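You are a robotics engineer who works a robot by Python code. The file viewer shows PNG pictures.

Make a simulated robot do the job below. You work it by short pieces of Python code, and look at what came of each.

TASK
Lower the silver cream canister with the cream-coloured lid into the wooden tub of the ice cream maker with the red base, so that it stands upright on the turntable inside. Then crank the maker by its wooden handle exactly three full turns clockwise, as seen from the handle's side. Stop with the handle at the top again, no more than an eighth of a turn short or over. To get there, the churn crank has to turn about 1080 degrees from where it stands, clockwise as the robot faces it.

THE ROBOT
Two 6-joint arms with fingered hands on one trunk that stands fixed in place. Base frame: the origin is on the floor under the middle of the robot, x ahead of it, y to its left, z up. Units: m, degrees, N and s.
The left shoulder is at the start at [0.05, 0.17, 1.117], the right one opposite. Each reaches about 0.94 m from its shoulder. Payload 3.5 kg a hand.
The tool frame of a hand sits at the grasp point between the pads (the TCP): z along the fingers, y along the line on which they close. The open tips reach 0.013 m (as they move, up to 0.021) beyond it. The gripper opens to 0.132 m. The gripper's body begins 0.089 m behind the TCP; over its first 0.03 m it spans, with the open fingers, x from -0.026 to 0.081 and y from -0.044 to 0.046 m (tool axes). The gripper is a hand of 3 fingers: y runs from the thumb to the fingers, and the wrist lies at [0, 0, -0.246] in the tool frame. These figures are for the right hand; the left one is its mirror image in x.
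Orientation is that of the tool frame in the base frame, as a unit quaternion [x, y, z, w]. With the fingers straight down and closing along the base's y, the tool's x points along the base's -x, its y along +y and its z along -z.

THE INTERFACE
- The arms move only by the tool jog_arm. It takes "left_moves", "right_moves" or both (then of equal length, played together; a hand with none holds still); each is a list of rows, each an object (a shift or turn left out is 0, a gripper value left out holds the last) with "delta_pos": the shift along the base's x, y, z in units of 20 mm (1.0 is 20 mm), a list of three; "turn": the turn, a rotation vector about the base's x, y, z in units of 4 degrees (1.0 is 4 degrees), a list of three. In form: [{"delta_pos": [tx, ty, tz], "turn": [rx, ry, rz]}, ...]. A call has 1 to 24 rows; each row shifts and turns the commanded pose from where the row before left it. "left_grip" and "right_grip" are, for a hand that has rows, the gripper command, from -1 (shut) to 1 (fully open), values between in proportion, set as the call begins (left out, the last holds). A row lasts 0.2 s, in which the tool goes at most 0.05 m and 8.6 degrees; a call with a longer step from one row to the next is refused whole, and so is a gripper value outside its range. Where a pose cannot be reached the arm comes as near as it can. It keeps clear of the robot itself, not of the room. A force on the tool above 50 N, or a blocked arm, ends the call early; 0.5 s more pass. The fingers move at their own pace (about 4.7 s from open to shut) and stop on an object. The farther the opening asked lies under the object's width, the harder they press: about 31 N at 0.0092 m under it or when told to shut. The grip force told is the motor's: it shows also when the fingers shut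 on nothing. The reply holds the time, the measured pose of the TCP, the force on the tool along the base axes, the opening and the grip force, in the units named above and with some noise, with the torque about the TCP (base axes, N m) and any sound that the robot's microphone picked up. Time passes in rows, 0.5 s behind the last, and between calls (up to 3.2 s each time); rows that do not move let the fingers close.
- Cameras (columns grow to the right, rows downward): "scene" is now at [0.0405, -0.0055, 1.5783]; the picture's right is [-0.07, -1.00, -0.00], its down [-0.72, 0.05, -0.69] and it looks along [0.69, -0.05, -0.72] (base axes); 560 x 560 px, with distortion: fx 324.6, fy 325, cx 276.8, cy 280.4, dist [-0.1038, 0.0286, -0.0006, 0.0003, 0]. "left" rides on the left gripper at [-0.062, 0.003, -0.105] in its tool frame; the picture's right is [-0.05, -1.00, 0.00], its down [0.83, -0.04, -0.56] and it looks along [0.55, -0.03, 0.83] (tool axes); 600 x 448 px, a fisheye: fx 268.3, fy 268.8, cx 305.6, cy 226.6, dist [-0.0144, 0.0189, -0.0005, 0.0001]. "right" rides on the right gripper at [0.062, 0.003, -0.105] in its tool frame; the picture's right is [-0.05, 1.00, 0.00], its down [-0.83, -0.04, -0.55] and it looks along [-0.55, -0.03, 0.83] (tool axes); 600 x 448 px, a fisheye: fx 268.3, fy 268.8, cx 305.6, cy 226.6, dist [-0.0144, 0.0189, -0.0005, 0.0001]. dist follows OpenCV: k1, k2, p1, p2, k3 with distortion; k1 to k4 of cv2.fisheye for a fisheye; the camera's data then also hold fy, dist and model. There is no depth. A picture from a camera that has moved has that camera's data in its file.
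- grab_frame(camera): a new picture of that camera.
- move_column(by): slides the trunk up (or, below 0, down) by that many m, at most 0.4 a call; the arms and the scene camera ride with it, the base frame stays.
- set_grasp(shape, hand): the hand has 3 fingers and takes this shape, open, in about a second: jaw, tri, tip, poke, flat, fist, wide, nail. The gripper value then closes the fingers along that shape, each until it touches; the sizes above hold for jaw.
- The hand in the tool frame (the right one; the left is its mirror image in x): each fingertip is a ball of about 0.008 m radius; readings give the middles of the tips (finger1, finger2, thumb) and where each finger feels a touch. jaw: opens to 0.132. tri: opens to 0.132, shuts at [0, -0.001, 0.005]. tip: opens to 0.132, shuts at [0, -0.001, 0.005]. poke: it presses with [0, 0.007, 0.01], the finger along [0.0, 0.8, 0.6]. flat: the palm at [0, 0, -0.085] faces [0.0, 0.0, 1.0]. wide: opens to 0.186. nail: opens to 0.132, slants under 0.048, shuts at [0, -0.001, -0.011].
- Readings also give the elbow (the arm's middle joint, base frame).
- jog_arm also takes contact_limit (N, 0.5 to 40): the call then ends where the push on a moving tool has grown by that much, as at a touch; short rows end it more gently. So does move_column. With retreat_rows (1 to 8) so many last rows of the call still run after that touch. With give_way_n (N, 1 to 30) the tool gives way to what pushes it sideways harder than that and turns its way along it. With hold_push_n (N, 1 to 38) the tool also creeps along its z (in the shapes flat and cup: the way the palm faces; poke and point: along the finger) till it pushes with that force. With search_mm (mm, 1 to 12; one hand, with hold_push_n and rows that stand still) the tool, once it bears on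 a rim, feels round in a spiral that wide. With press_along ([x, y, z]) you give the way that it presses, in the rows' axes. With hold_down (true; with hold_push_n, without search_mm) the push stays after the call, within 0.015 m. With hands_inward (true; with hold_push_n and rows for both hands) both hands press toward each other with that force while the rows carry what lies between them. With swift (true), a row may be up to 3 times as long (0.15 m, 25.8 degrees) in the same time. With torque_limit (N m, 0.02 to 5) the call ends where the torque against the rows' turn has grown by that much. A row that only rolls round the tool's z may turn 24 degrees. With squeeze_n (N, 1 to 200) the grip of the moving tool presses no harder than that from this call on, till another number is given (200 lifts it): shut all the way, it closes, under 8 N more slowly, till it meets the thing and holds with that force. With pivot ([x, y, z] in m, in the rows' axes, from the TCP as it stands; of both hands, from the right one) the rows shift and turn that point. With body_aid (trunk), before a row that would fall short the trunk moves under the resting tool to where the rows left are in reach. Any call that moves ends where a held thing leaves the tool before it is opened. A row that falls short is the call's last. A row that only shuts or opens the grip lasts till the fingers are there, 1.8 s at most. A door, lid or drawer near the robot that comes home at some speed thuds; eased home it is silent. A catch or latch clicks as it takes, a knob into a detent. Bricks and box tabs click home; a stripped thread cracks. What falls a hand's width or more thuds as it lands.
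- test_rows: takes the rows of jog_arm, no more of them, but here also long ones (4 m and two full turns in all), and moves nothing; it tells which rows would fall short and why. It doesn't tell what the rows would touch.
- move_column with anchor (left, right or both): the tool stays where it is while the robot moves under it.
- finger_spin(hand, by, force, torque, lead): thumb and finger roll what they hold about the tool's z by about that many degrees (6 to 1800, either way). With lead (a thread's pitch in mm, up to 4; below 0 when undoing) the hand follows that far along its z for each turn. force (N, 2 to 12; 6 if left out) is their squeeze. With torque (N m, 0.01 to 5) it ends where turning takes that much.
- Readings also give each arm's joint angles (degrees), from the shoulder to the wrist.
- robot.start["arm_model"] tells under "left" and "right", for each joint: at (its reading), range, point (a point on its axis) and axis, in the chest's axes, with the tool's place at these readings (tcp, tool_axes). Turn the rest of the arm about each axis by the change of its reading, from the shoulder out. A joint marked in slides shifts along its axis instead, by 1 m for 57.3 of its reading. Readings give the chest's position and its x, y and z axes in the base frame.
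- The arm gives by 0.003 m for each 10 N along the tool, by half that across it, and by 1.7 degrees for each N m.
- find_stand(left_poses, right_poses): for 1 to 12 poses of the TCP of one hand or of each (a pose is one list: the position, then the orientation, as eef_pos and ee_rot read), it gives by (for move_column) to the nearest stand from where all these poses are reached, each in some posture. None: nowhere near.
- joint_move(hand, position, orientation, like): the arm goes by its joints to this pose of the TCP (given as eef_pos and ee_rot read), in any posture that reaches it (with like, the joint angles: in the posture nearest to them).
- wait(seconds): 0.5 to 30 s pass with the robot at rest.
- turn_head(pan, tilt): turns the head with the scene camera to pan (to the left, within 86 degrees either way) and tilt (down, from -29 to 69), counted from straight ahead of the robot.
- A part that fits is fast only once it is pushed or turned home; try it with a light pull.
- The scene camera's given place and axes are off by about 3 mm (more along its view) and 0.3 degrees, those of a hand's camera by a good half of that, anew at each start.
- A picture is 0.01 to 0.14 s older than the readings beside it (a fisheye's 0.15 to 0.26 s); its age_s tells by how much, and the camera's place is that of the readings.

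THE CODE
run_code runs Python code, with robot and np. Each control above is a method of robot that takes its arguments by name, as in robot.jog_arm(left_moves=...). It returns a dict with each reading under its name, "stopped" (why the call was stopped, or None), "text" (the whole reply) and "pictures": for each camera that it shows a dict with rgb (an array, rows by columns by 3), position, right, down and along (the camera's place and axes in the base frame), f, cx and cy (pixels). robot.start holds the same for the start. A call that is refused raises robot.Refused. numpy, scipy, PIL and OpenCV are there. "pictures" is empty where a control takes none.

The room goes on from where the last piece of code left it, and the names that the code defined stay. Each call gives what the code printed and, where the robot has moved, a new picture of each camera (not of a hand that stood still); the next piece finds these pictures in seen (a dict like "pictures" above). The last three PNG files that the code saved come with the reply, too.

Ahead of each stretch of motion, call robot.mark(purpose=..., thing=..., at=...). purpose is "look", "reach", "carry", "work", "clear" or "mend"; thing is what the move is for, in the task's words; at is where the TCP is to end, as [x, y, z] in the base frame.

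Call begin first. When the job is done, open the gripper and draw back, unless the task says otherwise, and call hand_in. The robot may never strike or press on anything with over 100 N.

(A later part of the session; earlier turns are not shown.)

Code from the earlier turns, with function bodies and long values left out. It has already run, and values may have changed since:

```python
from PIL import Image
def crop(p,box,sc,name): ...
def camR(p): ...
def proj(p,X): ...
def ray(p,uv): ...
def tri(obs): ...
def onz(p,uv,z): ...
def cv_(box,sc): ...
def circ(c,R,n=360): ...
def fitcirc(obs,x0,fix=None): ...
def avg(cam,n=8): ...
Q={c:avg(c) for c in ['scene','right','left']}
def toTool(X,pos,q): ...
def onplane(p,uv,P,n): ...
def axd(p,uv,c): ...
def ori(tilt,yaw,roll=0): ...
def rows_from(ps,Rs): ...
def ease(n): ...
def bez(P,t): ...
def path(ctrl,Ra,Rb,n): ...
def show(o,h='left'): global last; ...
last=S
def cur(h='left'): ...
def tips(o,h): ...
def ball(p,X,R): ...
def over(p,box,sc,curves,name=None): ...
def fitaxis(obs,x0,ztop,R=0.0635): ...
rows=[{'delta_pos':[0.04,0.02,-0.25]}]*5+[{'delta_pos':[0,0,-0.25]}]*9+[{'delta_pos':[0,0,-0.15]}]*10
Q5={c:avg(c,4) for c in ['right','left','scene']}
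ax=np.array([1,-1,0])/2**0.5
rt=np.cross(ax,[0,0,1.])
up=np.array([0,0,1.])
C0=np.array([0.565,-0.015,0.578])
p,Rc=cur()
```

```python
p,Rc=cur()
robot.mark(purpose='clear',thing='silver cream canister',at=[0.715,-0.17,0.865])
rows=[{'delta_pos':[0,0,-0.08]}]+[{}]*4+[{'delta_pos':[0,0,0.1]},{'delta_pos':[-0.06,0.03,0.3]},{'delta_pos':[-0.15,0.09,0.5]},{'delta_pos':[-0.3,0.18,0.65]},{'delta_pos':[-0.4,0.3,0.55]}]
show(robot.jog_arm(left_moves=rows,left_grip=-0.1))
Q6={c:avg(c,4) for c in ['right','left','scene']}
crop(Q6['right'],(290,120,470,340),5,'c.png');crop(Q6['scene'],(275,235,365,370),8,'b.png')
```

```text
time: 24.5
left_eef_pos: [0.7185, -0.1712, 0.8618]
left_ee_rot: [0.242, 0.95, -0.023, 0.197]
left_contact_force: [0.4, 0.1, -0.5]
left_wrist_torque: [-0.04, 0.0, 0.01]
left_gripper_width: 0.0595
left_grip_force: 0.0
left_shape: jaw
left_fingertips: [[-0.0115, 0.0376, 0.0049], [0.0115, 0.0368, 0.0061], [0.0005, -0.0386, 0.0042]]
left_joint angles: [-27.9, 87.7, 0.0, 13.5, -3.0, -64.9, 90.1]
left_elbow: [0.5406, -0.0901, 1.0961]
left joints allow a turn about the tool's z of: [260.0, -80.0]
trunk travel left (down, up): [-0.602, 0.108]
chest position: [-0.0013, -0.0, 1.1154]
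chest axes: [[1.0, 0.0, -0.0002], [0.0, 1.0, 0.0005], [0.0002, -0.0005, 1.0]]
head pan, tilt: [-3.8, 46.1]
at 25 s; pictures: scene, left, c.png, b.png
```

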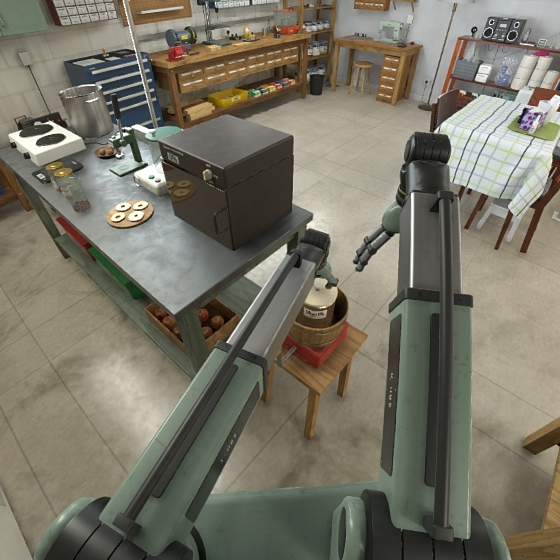

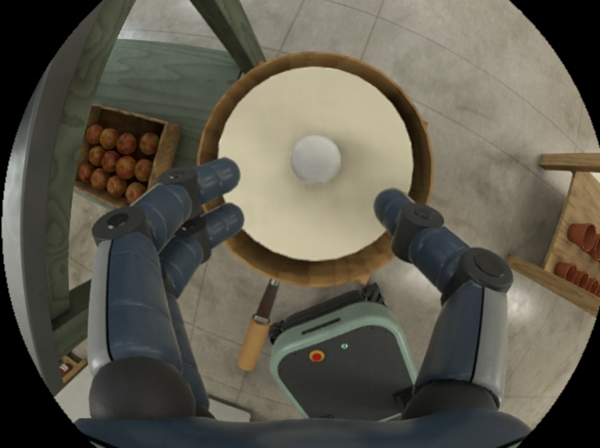

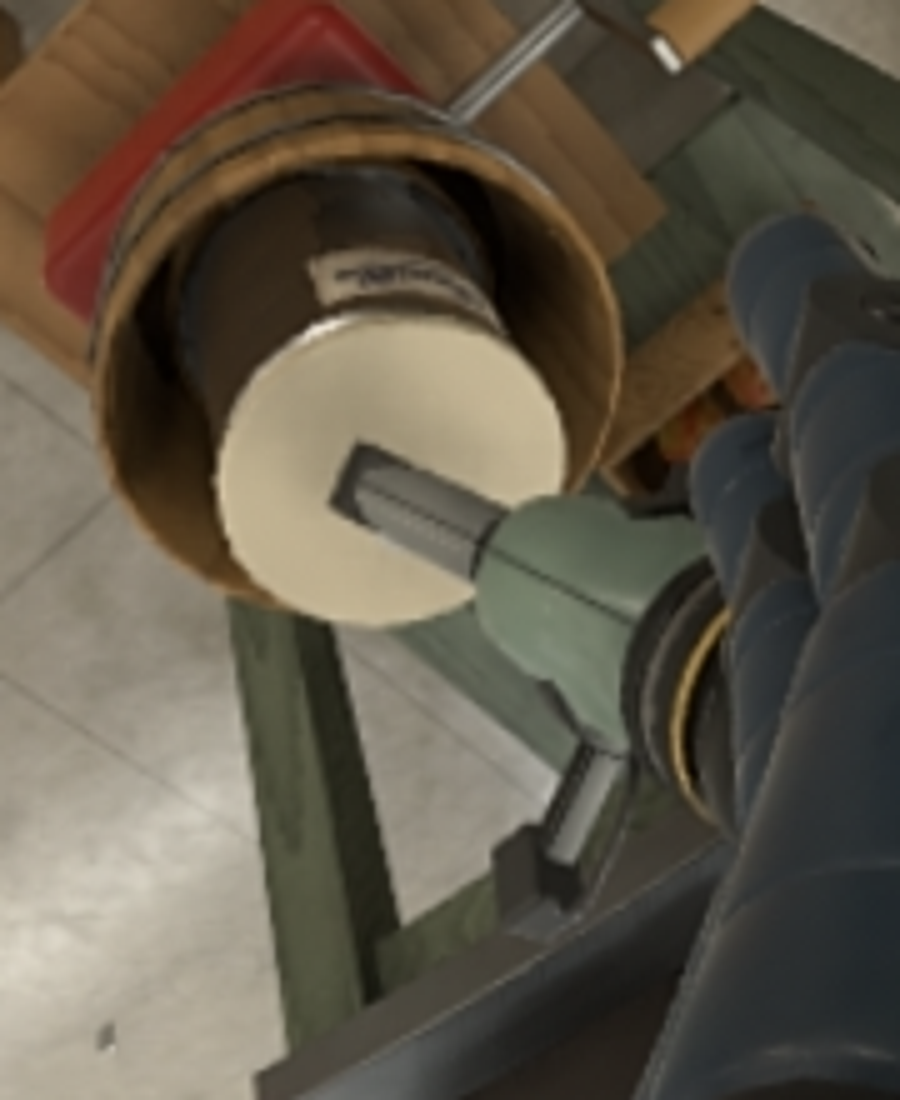

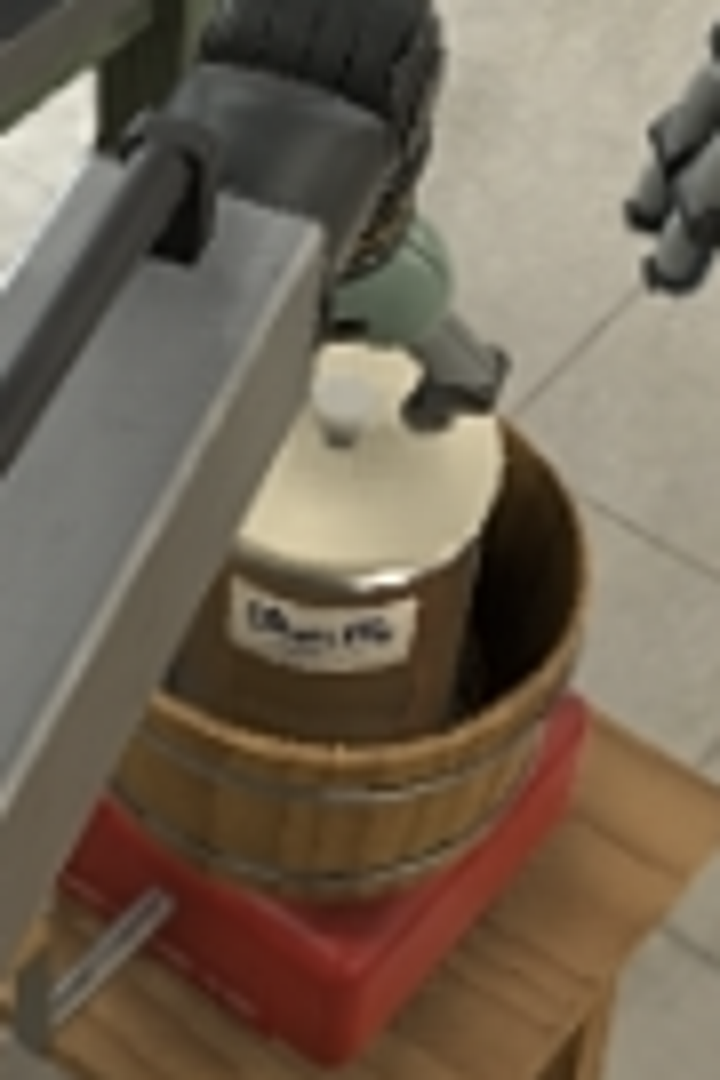

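```python
p,Rc=cur()
Rk=ori(22,-45)
hg=np.array([0.558,-0.008,0.682]);pre=hg-Rk.apply([0,0,0.05])
robot.mark(purpose='reach',thing='wooden handle of the churn crank',at=hg.tolist())
ps,Rs=path([p,p+[-0.08,0.08,0.012],pre+[0,0,0.13]],Rc,Rk,10)
o=robot.jog_arm(left_moves=rows_from(ps,Rs));print(o['stopped'],o['left_eef_pos']);S7=o
Q7={c:avg(c,4) for c in ['right','left','scene']}
if not o['stopped']:
    show(robot.move_column(by=-0.13));S8=last
    Q8={c:avg(c,4) for c in ['right','left','scene']}
    crop(Q7['left'],(170,0,440,260),4,'a.png');crop(Q8['left'],(170,0,440,280),4,'b.png')
```

```text
None [0.5441, 0.003, 0.8597]
time: 29.1
left_eef_pos: [0.5455, 0.0036, 0.7307]
left_ee_rot: [0.374, 0.908, -0.07, 0.176]
left_contact_force: [0.1, -0.3, 0.6]
left_wrist_torque: [0.03, 0.03, -0.01]
left_gripper_width: 0.0595
left_grip_force: 0.0
left_shape: jaw
left_fingertips: [[-0.0115, 0.0376, 0.0049], [0.0115, 0.0368, 0.0061], [0.0005, -0.0386, 0.0042]]
left_joint angles: [-13.4, 86.2, 0.0, 1.3, 12.0, -67.7, 55.7]
left_elbow: [0.3829, 0.0904, 0.9664]
trunk travel left (down, up): [-0.472, 0.238]
chest position: [-0.0008, -0.0002, 0.9889]
chest axes: [[1.0, 0.0, -0.0001], [0.0, 1.0, 0.0003], [0.0001, -0.0003, 1.0]]
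head pan, tilt: [-3.8, 46.1]
at 29 s; pictures: scene, right, left, a.png, b.png
```

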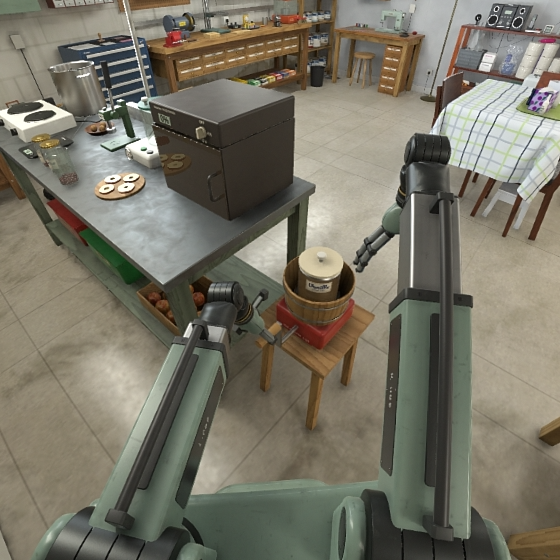

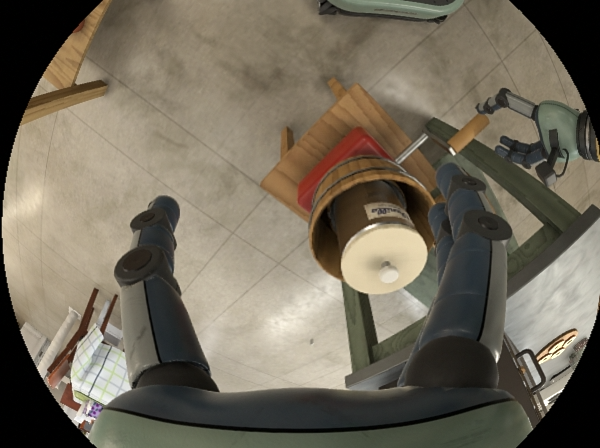

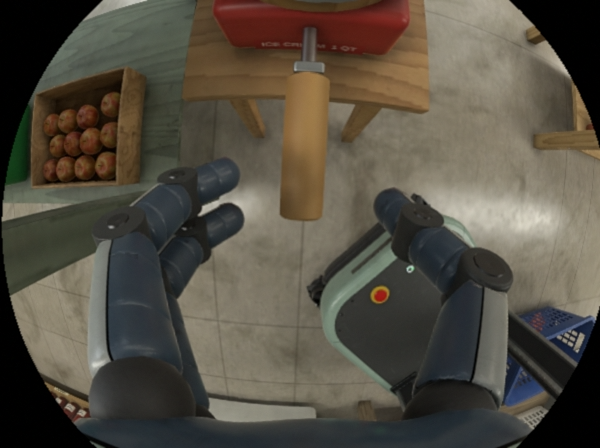

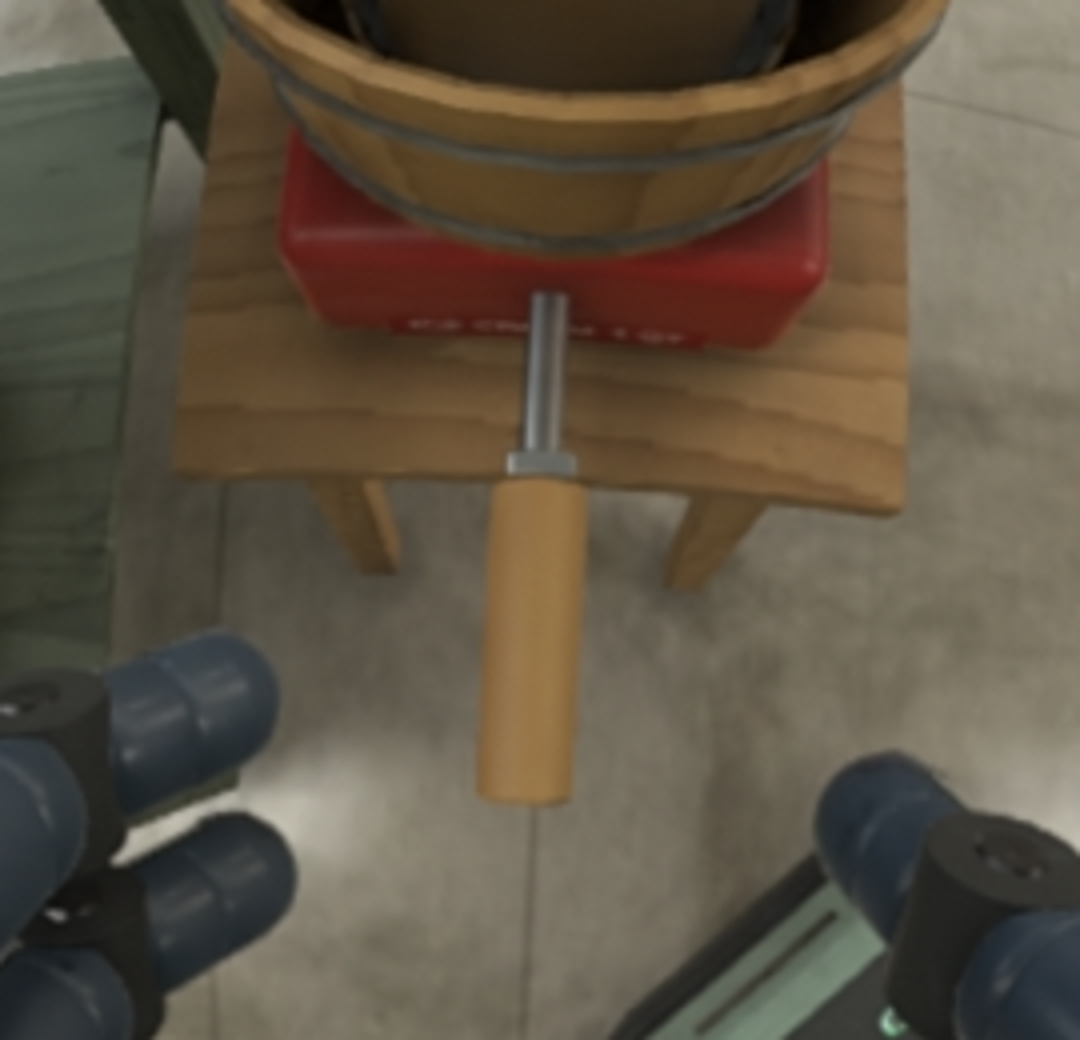

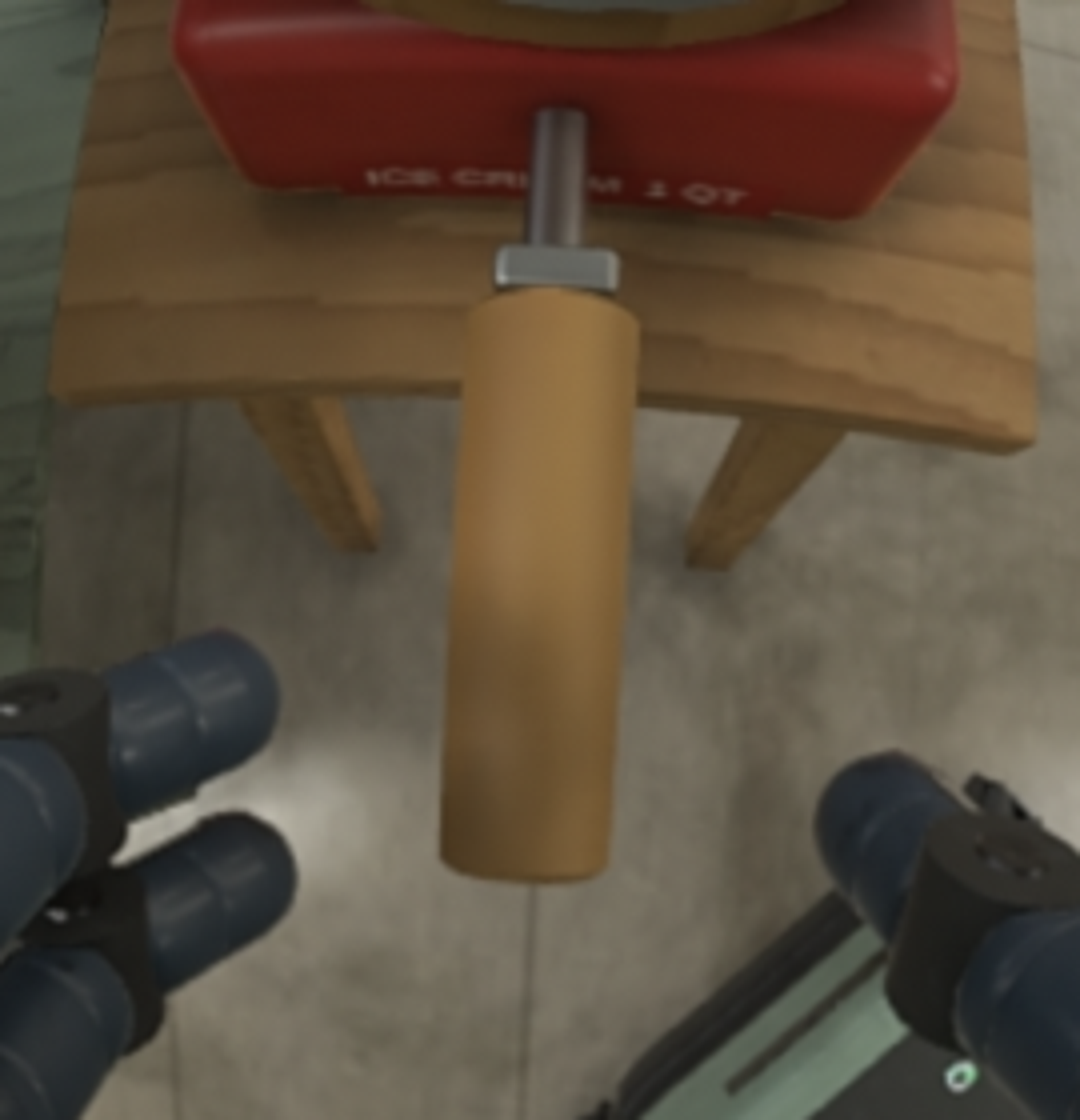

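```python
def line(P,Qq,n=20): return np.linspace(P,Qq,n)
M=np.array([0.735,-0.1845,0])
def cyl(p_,P,a,s0,s1,R):
    n=np.cross(a,P-p_['position']);n/=np.linalg.norm(n);m=np.cross(a,n);t=np.linspace(0,2*np.pi,30)
    ring=R*(np.outer(np.cos(t),n)+np.outer(np.sin(t),m))
    return [line(P-a*s0+n*R*k,P-a*s1+n*R*k) for k in(1,-1)]+[P-a*s0+ring,P-a*s1+ring]
def model(p_,zh=0.68,zs=0.578): return cyl(p_,M+[0,0,zh],ax,0.194,0.279,0.013)+cyl(p_,M+[0,0,zs],ax,0.10,0.183,0.007)
views=[(Q['scene'],(250,330,310,385)),(Q8['scene'],(250,305,310,360)),(Q['right'],(370,90,460,165)),(Q8['right'],(385,100,495,175)),(Q['left'],(385,75,455,150))]
ims=[over(v,b,10,model(v)) for v,b in views]
Image.fromarray(np.hstack(ims[:2])).save('a.png');Image.fromarray(ims[3]).save('b.png');Image.fromarray(np.hstack([ims[2],ims[4]])).save('c.png')
L=cv_((170,0),4)
l7,l8=Q7['left'],Q8['left']
for nm,a_,b_ in [('arm top',(541,463),(557,266)),('shaft root',(550,293),(562,109)),('handle root top',(540,477),(555,287)),('handle end top',(524,805),(525,883)),('stoolL',(172,468),(48,398)),('stoolR',(906,510),(1038,443)),('I',(411,323),(372,178)),('T',(676,338),(735,194))]:
    X,e=tri([(l7,L(*a_)),(l8,L(*b_))]);print(nm,X,-(X-M)@ax,(X-M)@rt,e)
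```

```text
arm top [ 0.5974 -0.0471  0.7166] 0.1945201936802658 0.0001414354453091637 [array([0.3, 0. ]), array([-0.5, -0. ])]
shaft root [ 0.6569 -0.1069  0.6159] 0.1100741755591099 0.00032356977969567977 [array([ 0.1, -0. ]), array([-0.2, -0. ])]
handle root top [ 0.5945 -0.044   0.7194] 0.19867038012956906 3.875516010880612e-05 [array([0.3, 0. ]), array([-0.5, -0. ])]
handle end top [0.5322 0.0175 0.6559] 0.2862327585739416 0.0005073979142099825 [array([ 0.3, -0. ]), array([-0.5, -0. ])]
stoolL [0.7376 0.0402 0.5255] 0.1570148703150117 -0.16073005641293864 [array([-0. ,  0.1]), array([ 0.1, -0.1])]
stoolR [ 0.5115 -0.1795  0.543 ] 0.16159262097105034 0.1544523364345937 [array([-0.4, -0.8]), array([0.5, 1. ])]
I [ 0.6979 -0.0733  0.5645] 0.10490400530333026 -0.0523722766126023 [array([ 0.8, -0.2]), array([-1.1,  0.3])]
T [ 0.6225 -0.1408  0.5777] 0.11041872344501681 0.048634047665829704 [array([-0.3, -0.1]), array([0.5, 0.2])]
at 29 s; pictures: a.png, b.png, c.png
```

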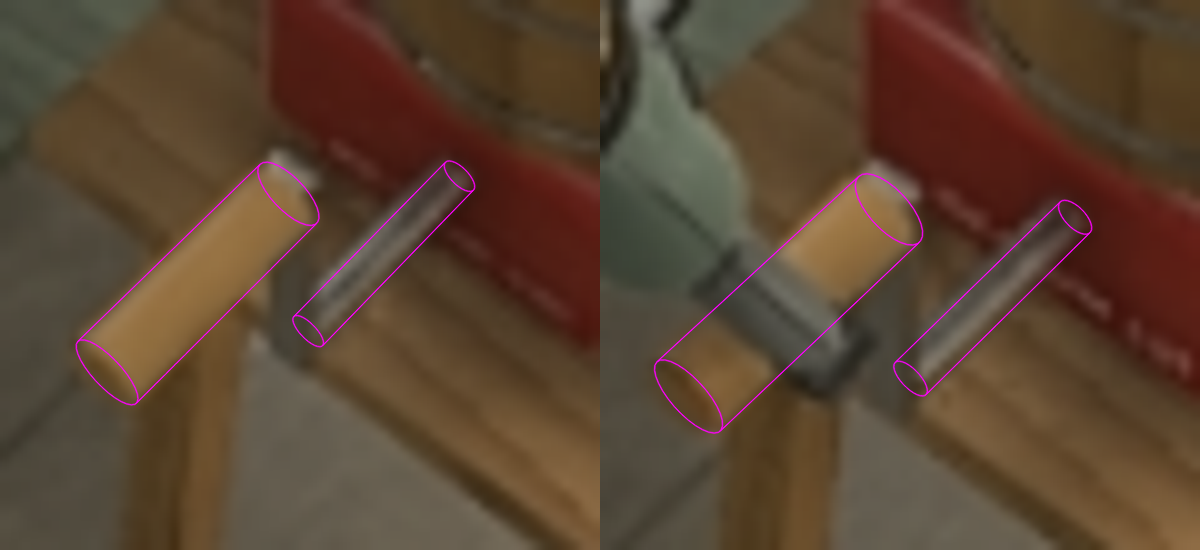

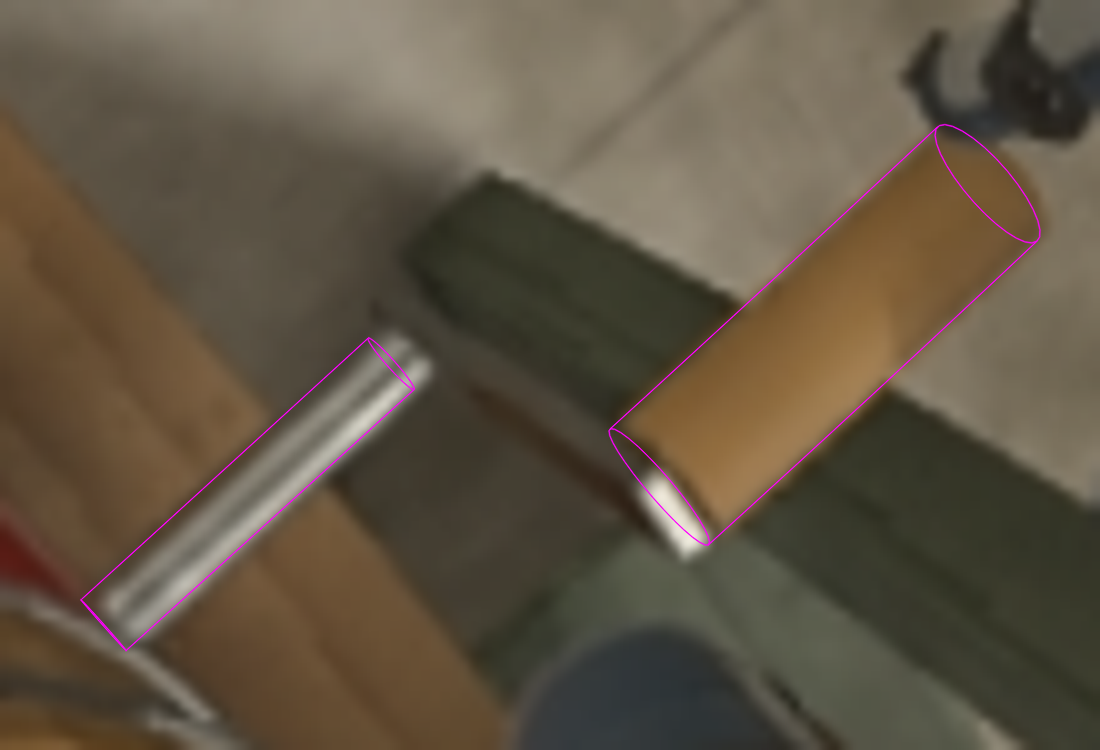

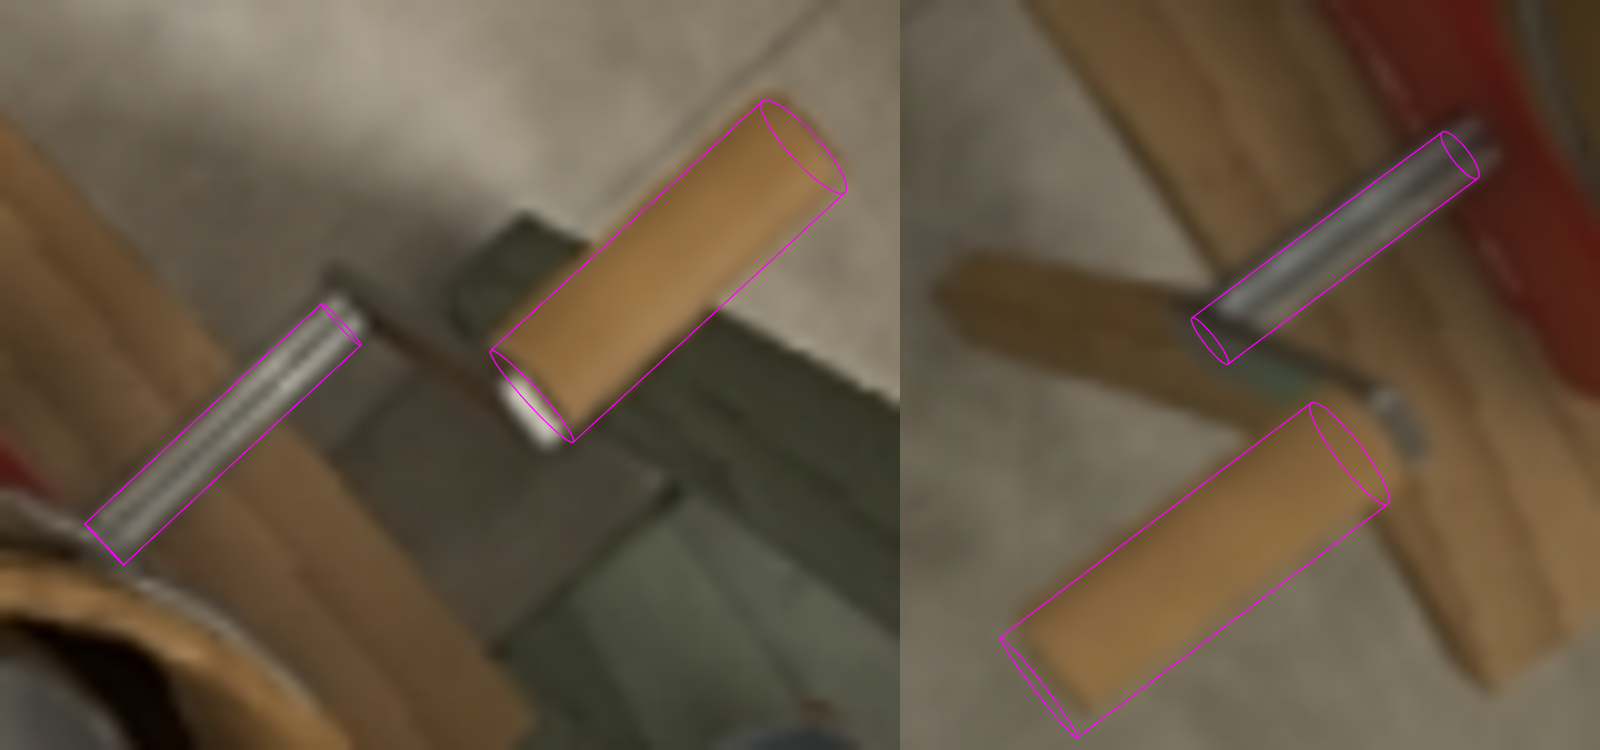

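```python
p,Rc=cur()
hg=M-ax*0.249-rt*0.002+[0,0,0.685]
Cc=hg-[0,0,0.1]
ps=[p]+[Cc+0.104*(np.cos(a)*up+np.sin(a)*rt) for a in np.radians(np.arange(0,361,20))]
tx=robot.test_rows(left_moves=rows_from(ps,[Rk]*20))['text'];print(hg,tx)
if 'every' in tx:
    robot.mark(purpose='reach',thing='wooden handle of the churn crank',at=hg.tolist())
    ps,Rs=path([p,hg-Rk.apply([0,0,0.02]),hg],Rk,Rk,6)
    show(robot.jog_arm(left_moves=rows_from(ps,Rs),left_grip=-0.36))
    Q9={c:avg(c,4) for c in ['right','left','scene']}
    crop(Q9['right'],(385,85,535,185),7,'a.png');crop(Q9['scene'],(230,295,320,375),9,'b.png')
```

```text
[ 0.5603 -0.007   0.685 ] every row is in reach
left fingertips at the last pose, as now bent (base frame): [[0.595, 0.011, 0.688], [0.579, 0.026, 0.678], [0.532, -0.035, 0.684]]
time: 30.8
left_eef_pos: [0.5601, -0.0061, 0.6865]
left_ee_rot: [0.375, 0.908, -0.07, 0.175]
left_contact_force: [-0.3, 0.0, 1.1]
left_wrist_torque: [0.0, -0.01, -0.02]
left_gripper_width: 0.0421
left_grip_force: 0.1
left_shape: jaw
left_fingertips: [[-0.0124, 0.0292, 0.0053], [0.0117, 0.0285, 0.0054], [0.0002, -0.03, 0.0034]]
left_joint angles: [-14.1, 80.9, 0.0, 2.5, 12.2, -62.3, 55.3]
left_elbow: [0.3953, 0.0815, 0.9322]
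left joints allow a turn about the tool's z of: [220.0, -110.0]
trunk travel left (down, up): [-0.472, 0.238]
chest position: [-0.0008, -0.0002, 0.9889]
chest axes: [[1.0, 0.0, -0.0001], [0.0, 1.0, 0.0003], [0.0001, -0.0003, 1.0]]
head pan, tilt: [-3.8, 46.1]
at 31 s; pictures: scene, left, a.png, b.png
```

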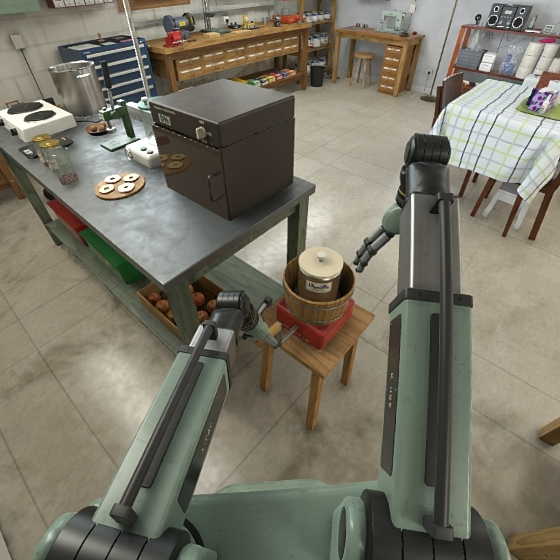

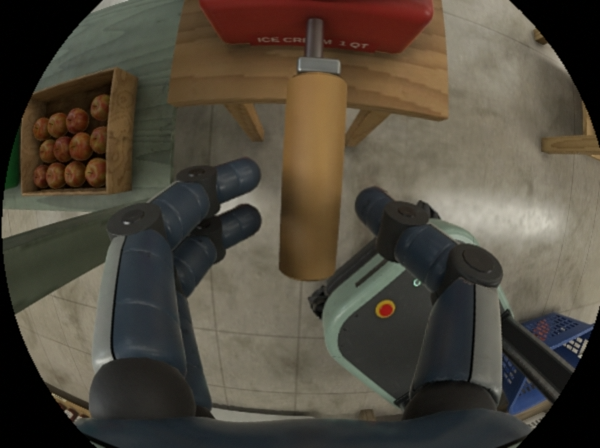

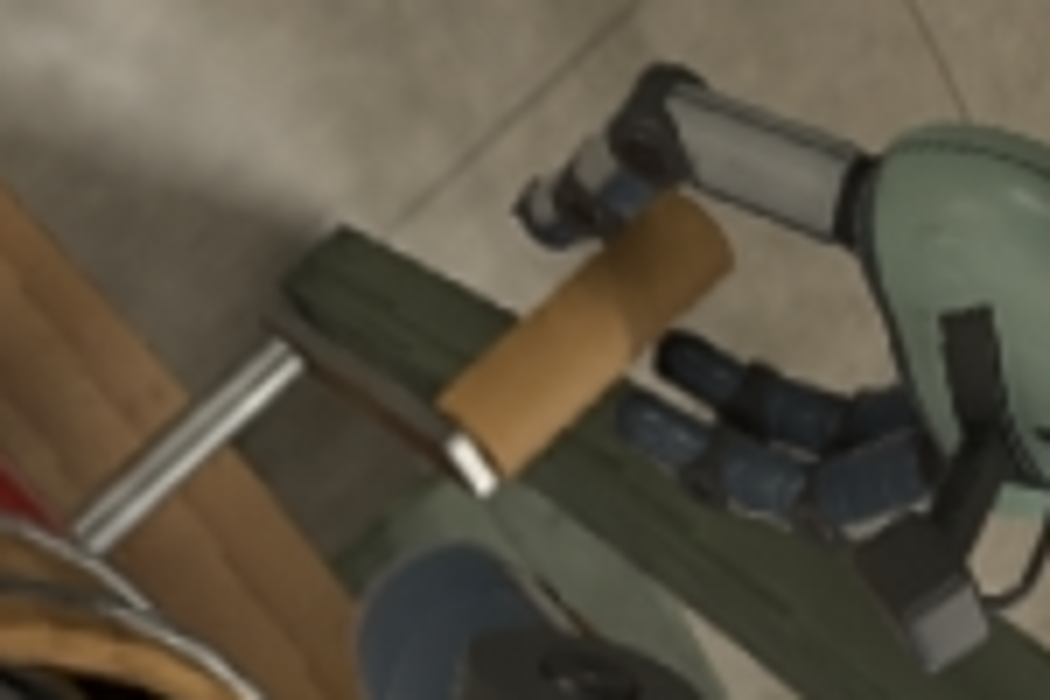

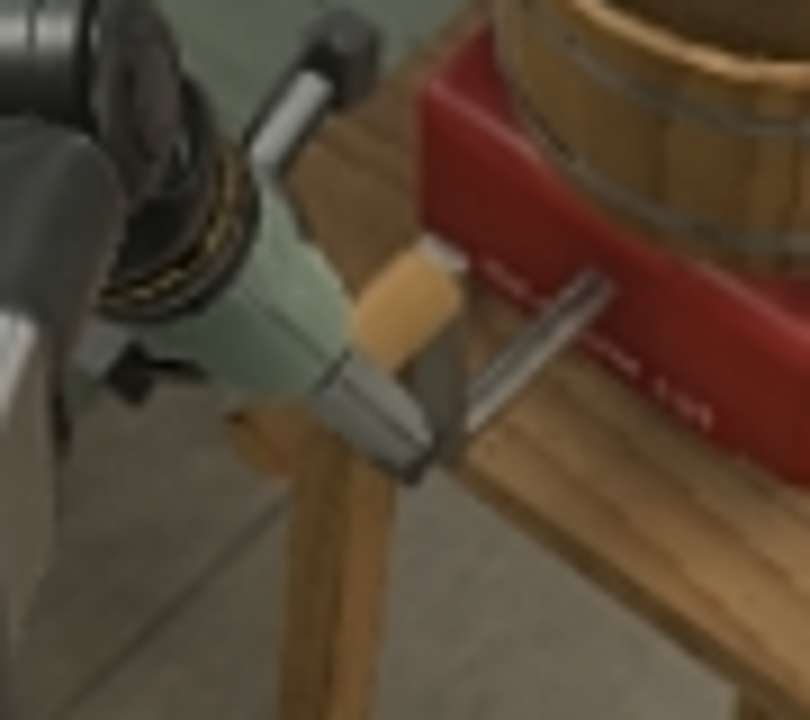

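```python
A9=cv_((230,295),9);B9=cv_((385,85),7)
X,e=tri([(Q9['scene'],A9(335,58)),(Q9['right'],B9(925,600))]);print('cam box',X,-(X-M)@ax,toTool(X,last['left_eef_pos'],last['left_ee_rot']),e)
print('lens s',-(Q9['left']['position']-M)@ax,Q9['left']['position'])
TL=tips(last,'left');print(TL)
over(Q9['right'],(385,85,535,185),7,[ball(Q9['right'],x,0.008) for x in TL]+[ball(Q9['right'],Q9['left']['position'],0.004)]+cyl(Q9['right'],M-rt*0.001+[0,0,0.686],ax,0.197,0.283,0.013),'a.png')
l9=Q9['left']
over(l9,(200,0,420,300),3,[ball(l9,x,0.008) for x in TL]+cyl(l9,M-rt*0.001+[0,0,0.686],ax,0.197,0.283,0.013),'b.png')
```

```text
cam box [ 0.5773 -0.0156  0.8177] 0.23094742650057012 [-0.0661  0.006  -0.1148] [array([-0.1, -0.2]), array([-0.2, -0.5])]
lens s 0.2320724455854249 [ 0.575  -0.0163  0.8058]
[[ 0.5902  0.0051  0.6863]
 [ 0.5739  0.0204  0.6773]
 [ 0.5397 -0.0281  0.6831]]
at 31 s; pictures: a.png, b.png
```

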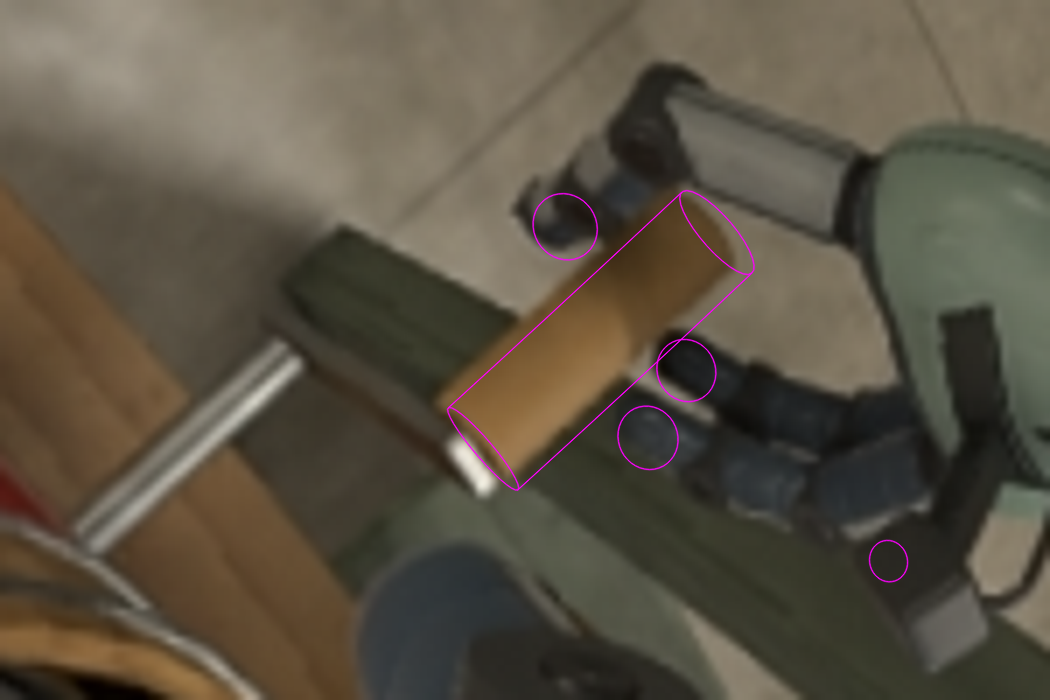

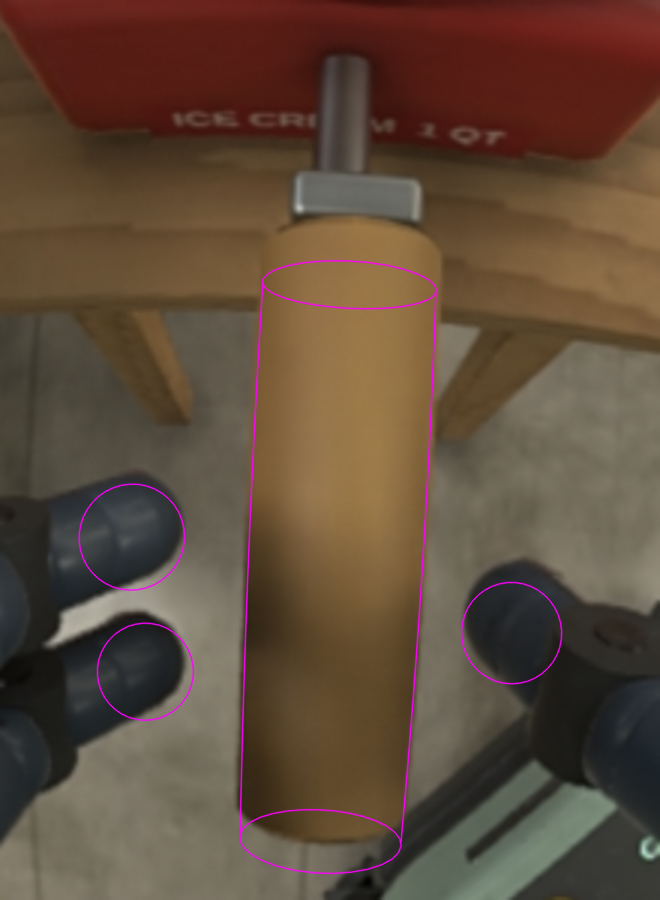

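```python
d=rt*0.0015+[0,0,-0.002]
show(robot.jog_arm(left_moves=[{'delta_pos':(d/0.02).tolist()}]+[{}]*4,left_grip=-1))
H0=last
```

```text
time: 32.9
left_eef_pos: [0.5578, -0.0083, 0.681]
left_ee_rot: [0.375, 0.908, -0.071, 0.176]
left_contact_force: [-0.5, -2.6, -2.7]
left_mean force: [-0.3, -0.25, -0.42]
left_wrist_torque: [-0.05, -0.02, 0.02]
left_gripper_width: 0.0187
left_grip_force: 30.7
left_shape: jaw
left_fingertips: [[-0.0118, 0.0185, 0.0045], [0.0121, 0.0147, 0.0055], [-0.0005, -0.0156, 0.003]]
left_touch: [[-0.0116, 0.0144, 0.0035], [0.0098, 0.011, 0.001], [-0.001, -0.0101, 0.0026]]
left_joint angles: [-14.4, 80.3, 0.0, 2.4, 12.3, -61.7, 55.5]
left_elbow: [0.3927, 0.0835, 0.929]
left joints allow a turn about the tool's z of: [220.0, -110.0]
trunk travel left (down, up): [-0.472, 0.238]
chest position: [-0.0005, -0.0003, 0.9888]
chest axes: [[1.0, 0.0, -0.0005], [0.0, 1.0, 0.0004], [0.0005, -0.0004, 1.0]]
head pan, tilt: [-3.8, 46.1]
at 33 s; pictures: scene, left
```

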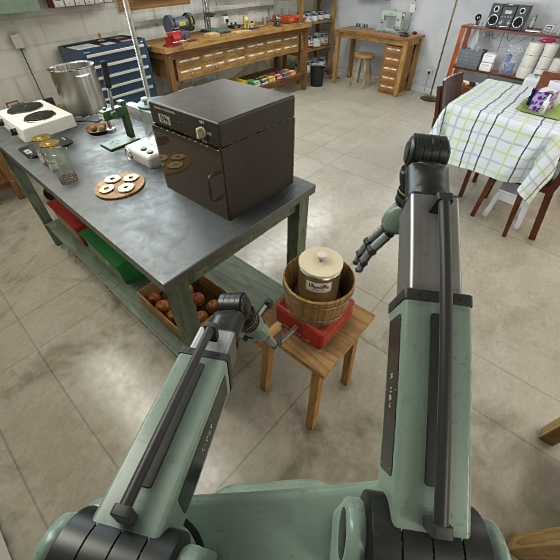

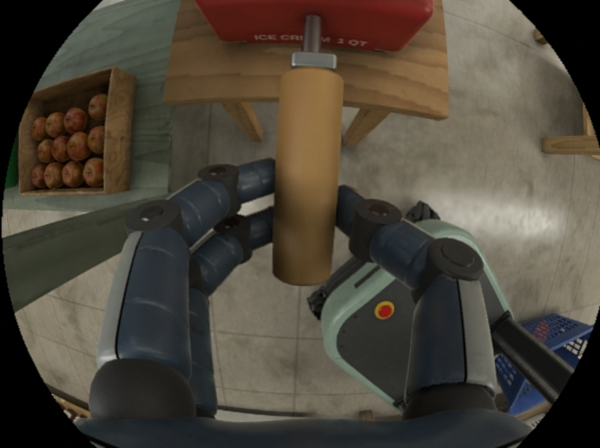

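```python
top=np.array(H0['left_eef_pos'])
robot.mark(purpose='work',thing='wooden handle of the churn crank',at=top.tolist())
def cpt(a,R=0.100,dc=(0,0,0)):
    a=np.radians(a);return top-[0,0,R]+R*(np.cos(a)*up+np.sin(a)*rt)+np.array(dc)
def report(a):
    F=np.array(last.get('left_mean force',last['left_contact_force']));T=np.array(last['left_wrist_torque']);ar=np.radians(a)
    er=np.cos(ar)*up+np.sin(ar)*rt;et=-np.sin(ar)*up+np.cos(ar)*rt;d=np.array(last['left_eef_pos'])-cpt(a)
    print('angle',a,'F rad,tan,ax',np.round([F@er,F@et,F@ax],1),'T ax',round(T@ax,2),'pos err mm',np.round(np.array([d@er,d@et,d@ax])*1000,1))
angs=90*ease(12)
ps=[cpt(a) for a in angs]
show(robot.jog_arm(left_moves=rows_from(ps,[Rk]*len(ps))));report(90)
g_=avg('right',2);crop(g_,(280,40,560,310),4,'a.png')
```

```text
time: 36.0
left_eef_pos: [0.4878, -0.0777, 0.5878]
left_ee_rot: [0.376, 0.907, -0.072, 0.177]
left_contact_force: [1.3, 1.4, -0.7]
left_wrist_torque: [-0.05, 0.05, -0.07]
left_gripper_width: 0.0018
left_grip_force: 2.8
left_shape: jaw
left_fingertips: [[-0.0119, 0.0039, 0.0039], [0.0115, 0.0032, 0.003], [-0.0006, 0.0019, -0.0018]]
left_touch: [-, [0.0107, 0.0258, -0.0558], -]
left_joint angles: [-26.0, 67.6, 0.0, 1.7, 9.4, -47.1, 66.0]
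left_elbow: [0.341, 0.0276, 0.8542]
left joints allow a turn about the tool's z of: [230.0, -100.0]
trunk travel left (down, up): [-0.474, 0.236]
chest position: [-0.0009, -0.0002, 0.9888]
chest axes: [[1.0, 0.0, 0.0], [0.0, 1.0, 0.0003], [0.0, -0.0003, 1.0]]
head pan, tilt: [-3.8, 46.1]
stopped in row 12 (left hand): the held thing left the tool; the commanded pose is now the measured one
angle 90 F rad,tan,ax [-1.9  0.7 -0.1] T ax -0.07 pos err mm [-1.4 -6.8 -0.4]
at 36 s; pictures: scene, left, a.png
```

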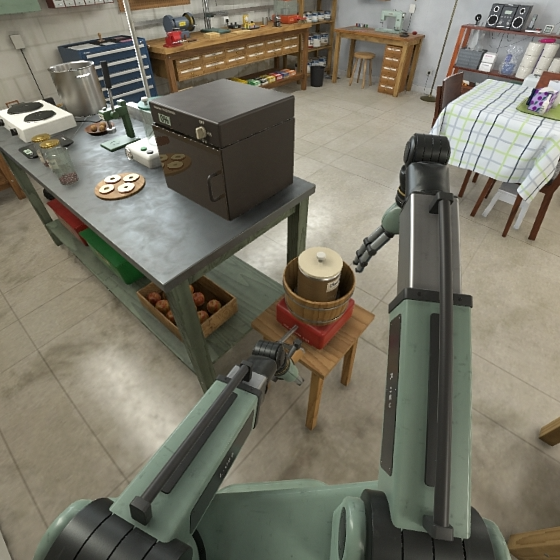

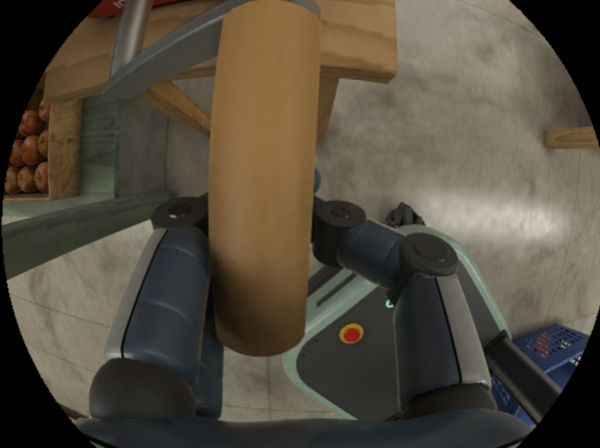

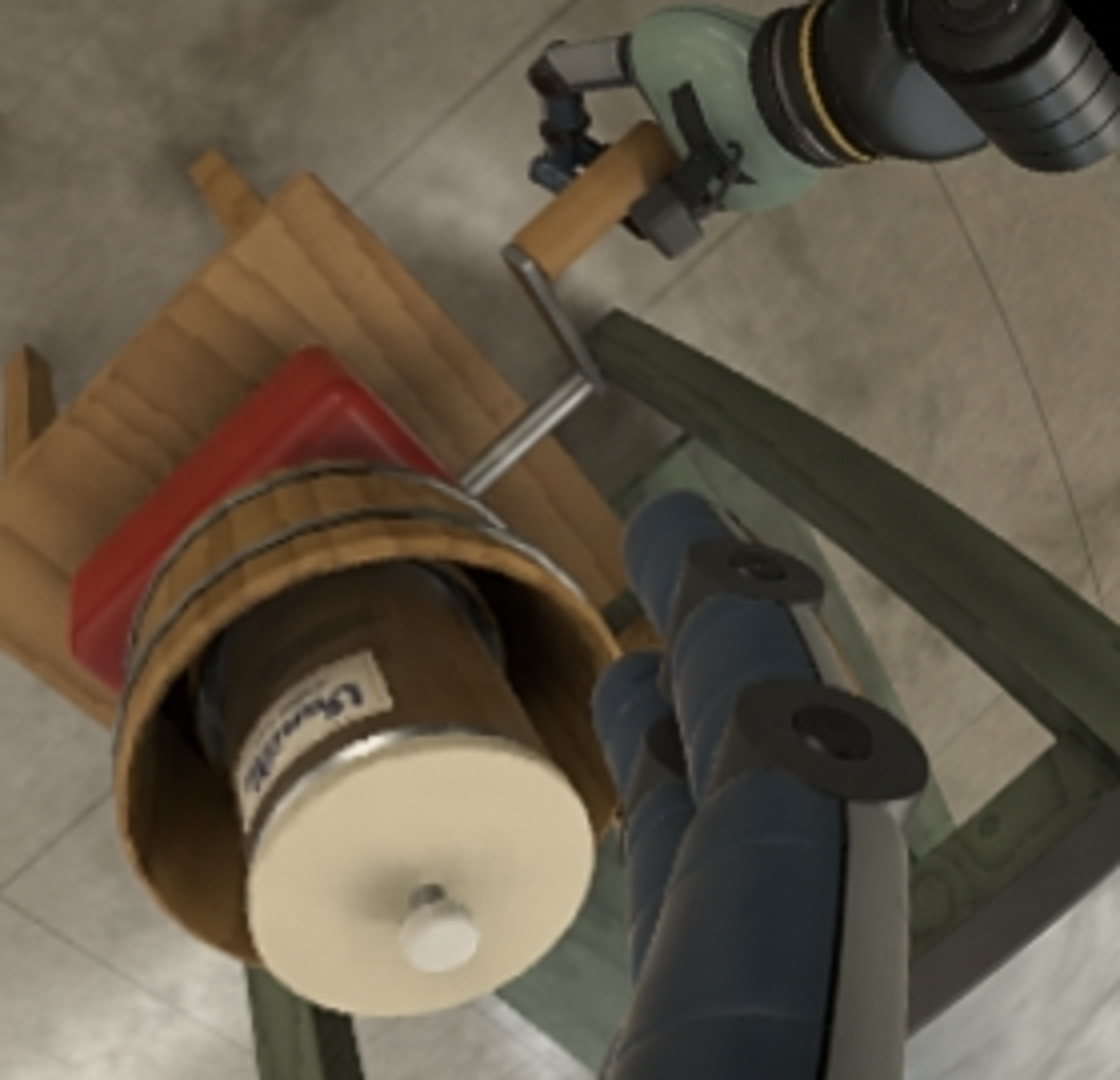

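```python
p,Rc=cur()
CC=M-ax*0.239-rt*0.001+[0,0,0.541]
def cpt(a,R=0.100):
    a=np.radians(a);return CC+R*(np.cos(a)*up+np.sin(a)*rt)
def angof(p_): return np.degrees(np.arctan2((p_-CC)@rt,(p_-CC)@up))
ps=[p]+[cpt(a,0.103) for a in np.arange(80,441,20)]
tx=robot.test_rows(left_moves=rows_from(ps,[Rk]*20))['text'];print(tx)
if 'every' in tx:
    robot.mark(purpose='work',thing='wooden handle of the churn crank',at=cpt(7).tolist())
    a0=angof(p);angs=a0+(150-a0)*ease(12);off=p-cpt(a0)
    ps=[cpt(a)+off*max(0,1-(a-a0)/15) for a in angs]
    show(robot.jog_arm(left_moves=rows_from(ps,[Rk]*len(ps))));report(150)
    g_=avg('right',2);crop(g_,(280,20,560,290),4,'a.png')
```

```text
every row is in reach
left fingertips at the last pose, as now bent (base frame): [[0.507, -0.093, 0.559], [0.491, -0.078, 0.55], [0.496, -0.086, 0.559]]
time: 39.0
left_eef_pos: [0.5302, -0.0498, 0.4534]
left_ee_rot: [0.374, 0.908, -0.067, 0.177]
left_contact_force: [-3.1, -2.7, -1.2]
left_wrist_torque: [0.19, -0.26, 0.16]
left_gripper_width: 0.0053
left_grip_force: 29.6
left_shape: jaw
left_fingertips: [[-0.012, 0.0059, 0.0043], [0.0125, 0.0048, 0.0042], [0.0, -0.0113, 0.0023]]
left_touch: [-, -, [0.0017, -0.028, -0.0653]]
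left_joint angles: [-20.9, 55.3, 0.0, 6.8, 13.9, -35.8, 56.2]
left_elbow: [0.3886, 0.042, 0.7394]
left joints allow a turn about the tool's z of: [220.0, -110.0]
trunk travel left (down, up): [-0.474, 0.236]
chest position: [-0.0009, -0.0003, 0.9889]
chest axes: [[1.0, 0.0001, 0.0001], [-0.0001, 1.0, 0.0005], [-0.0001, -0.0005, 1.0]]
head pan, tilt: [-3.8, 46.1]
angle 150 F rad,tan,ax [ 3.1 -3.  -0.3] T ax 0.32 pos err mm [ 1.1  0.  -1.1]
at 39 s; pictures: scene, left, a.png
```

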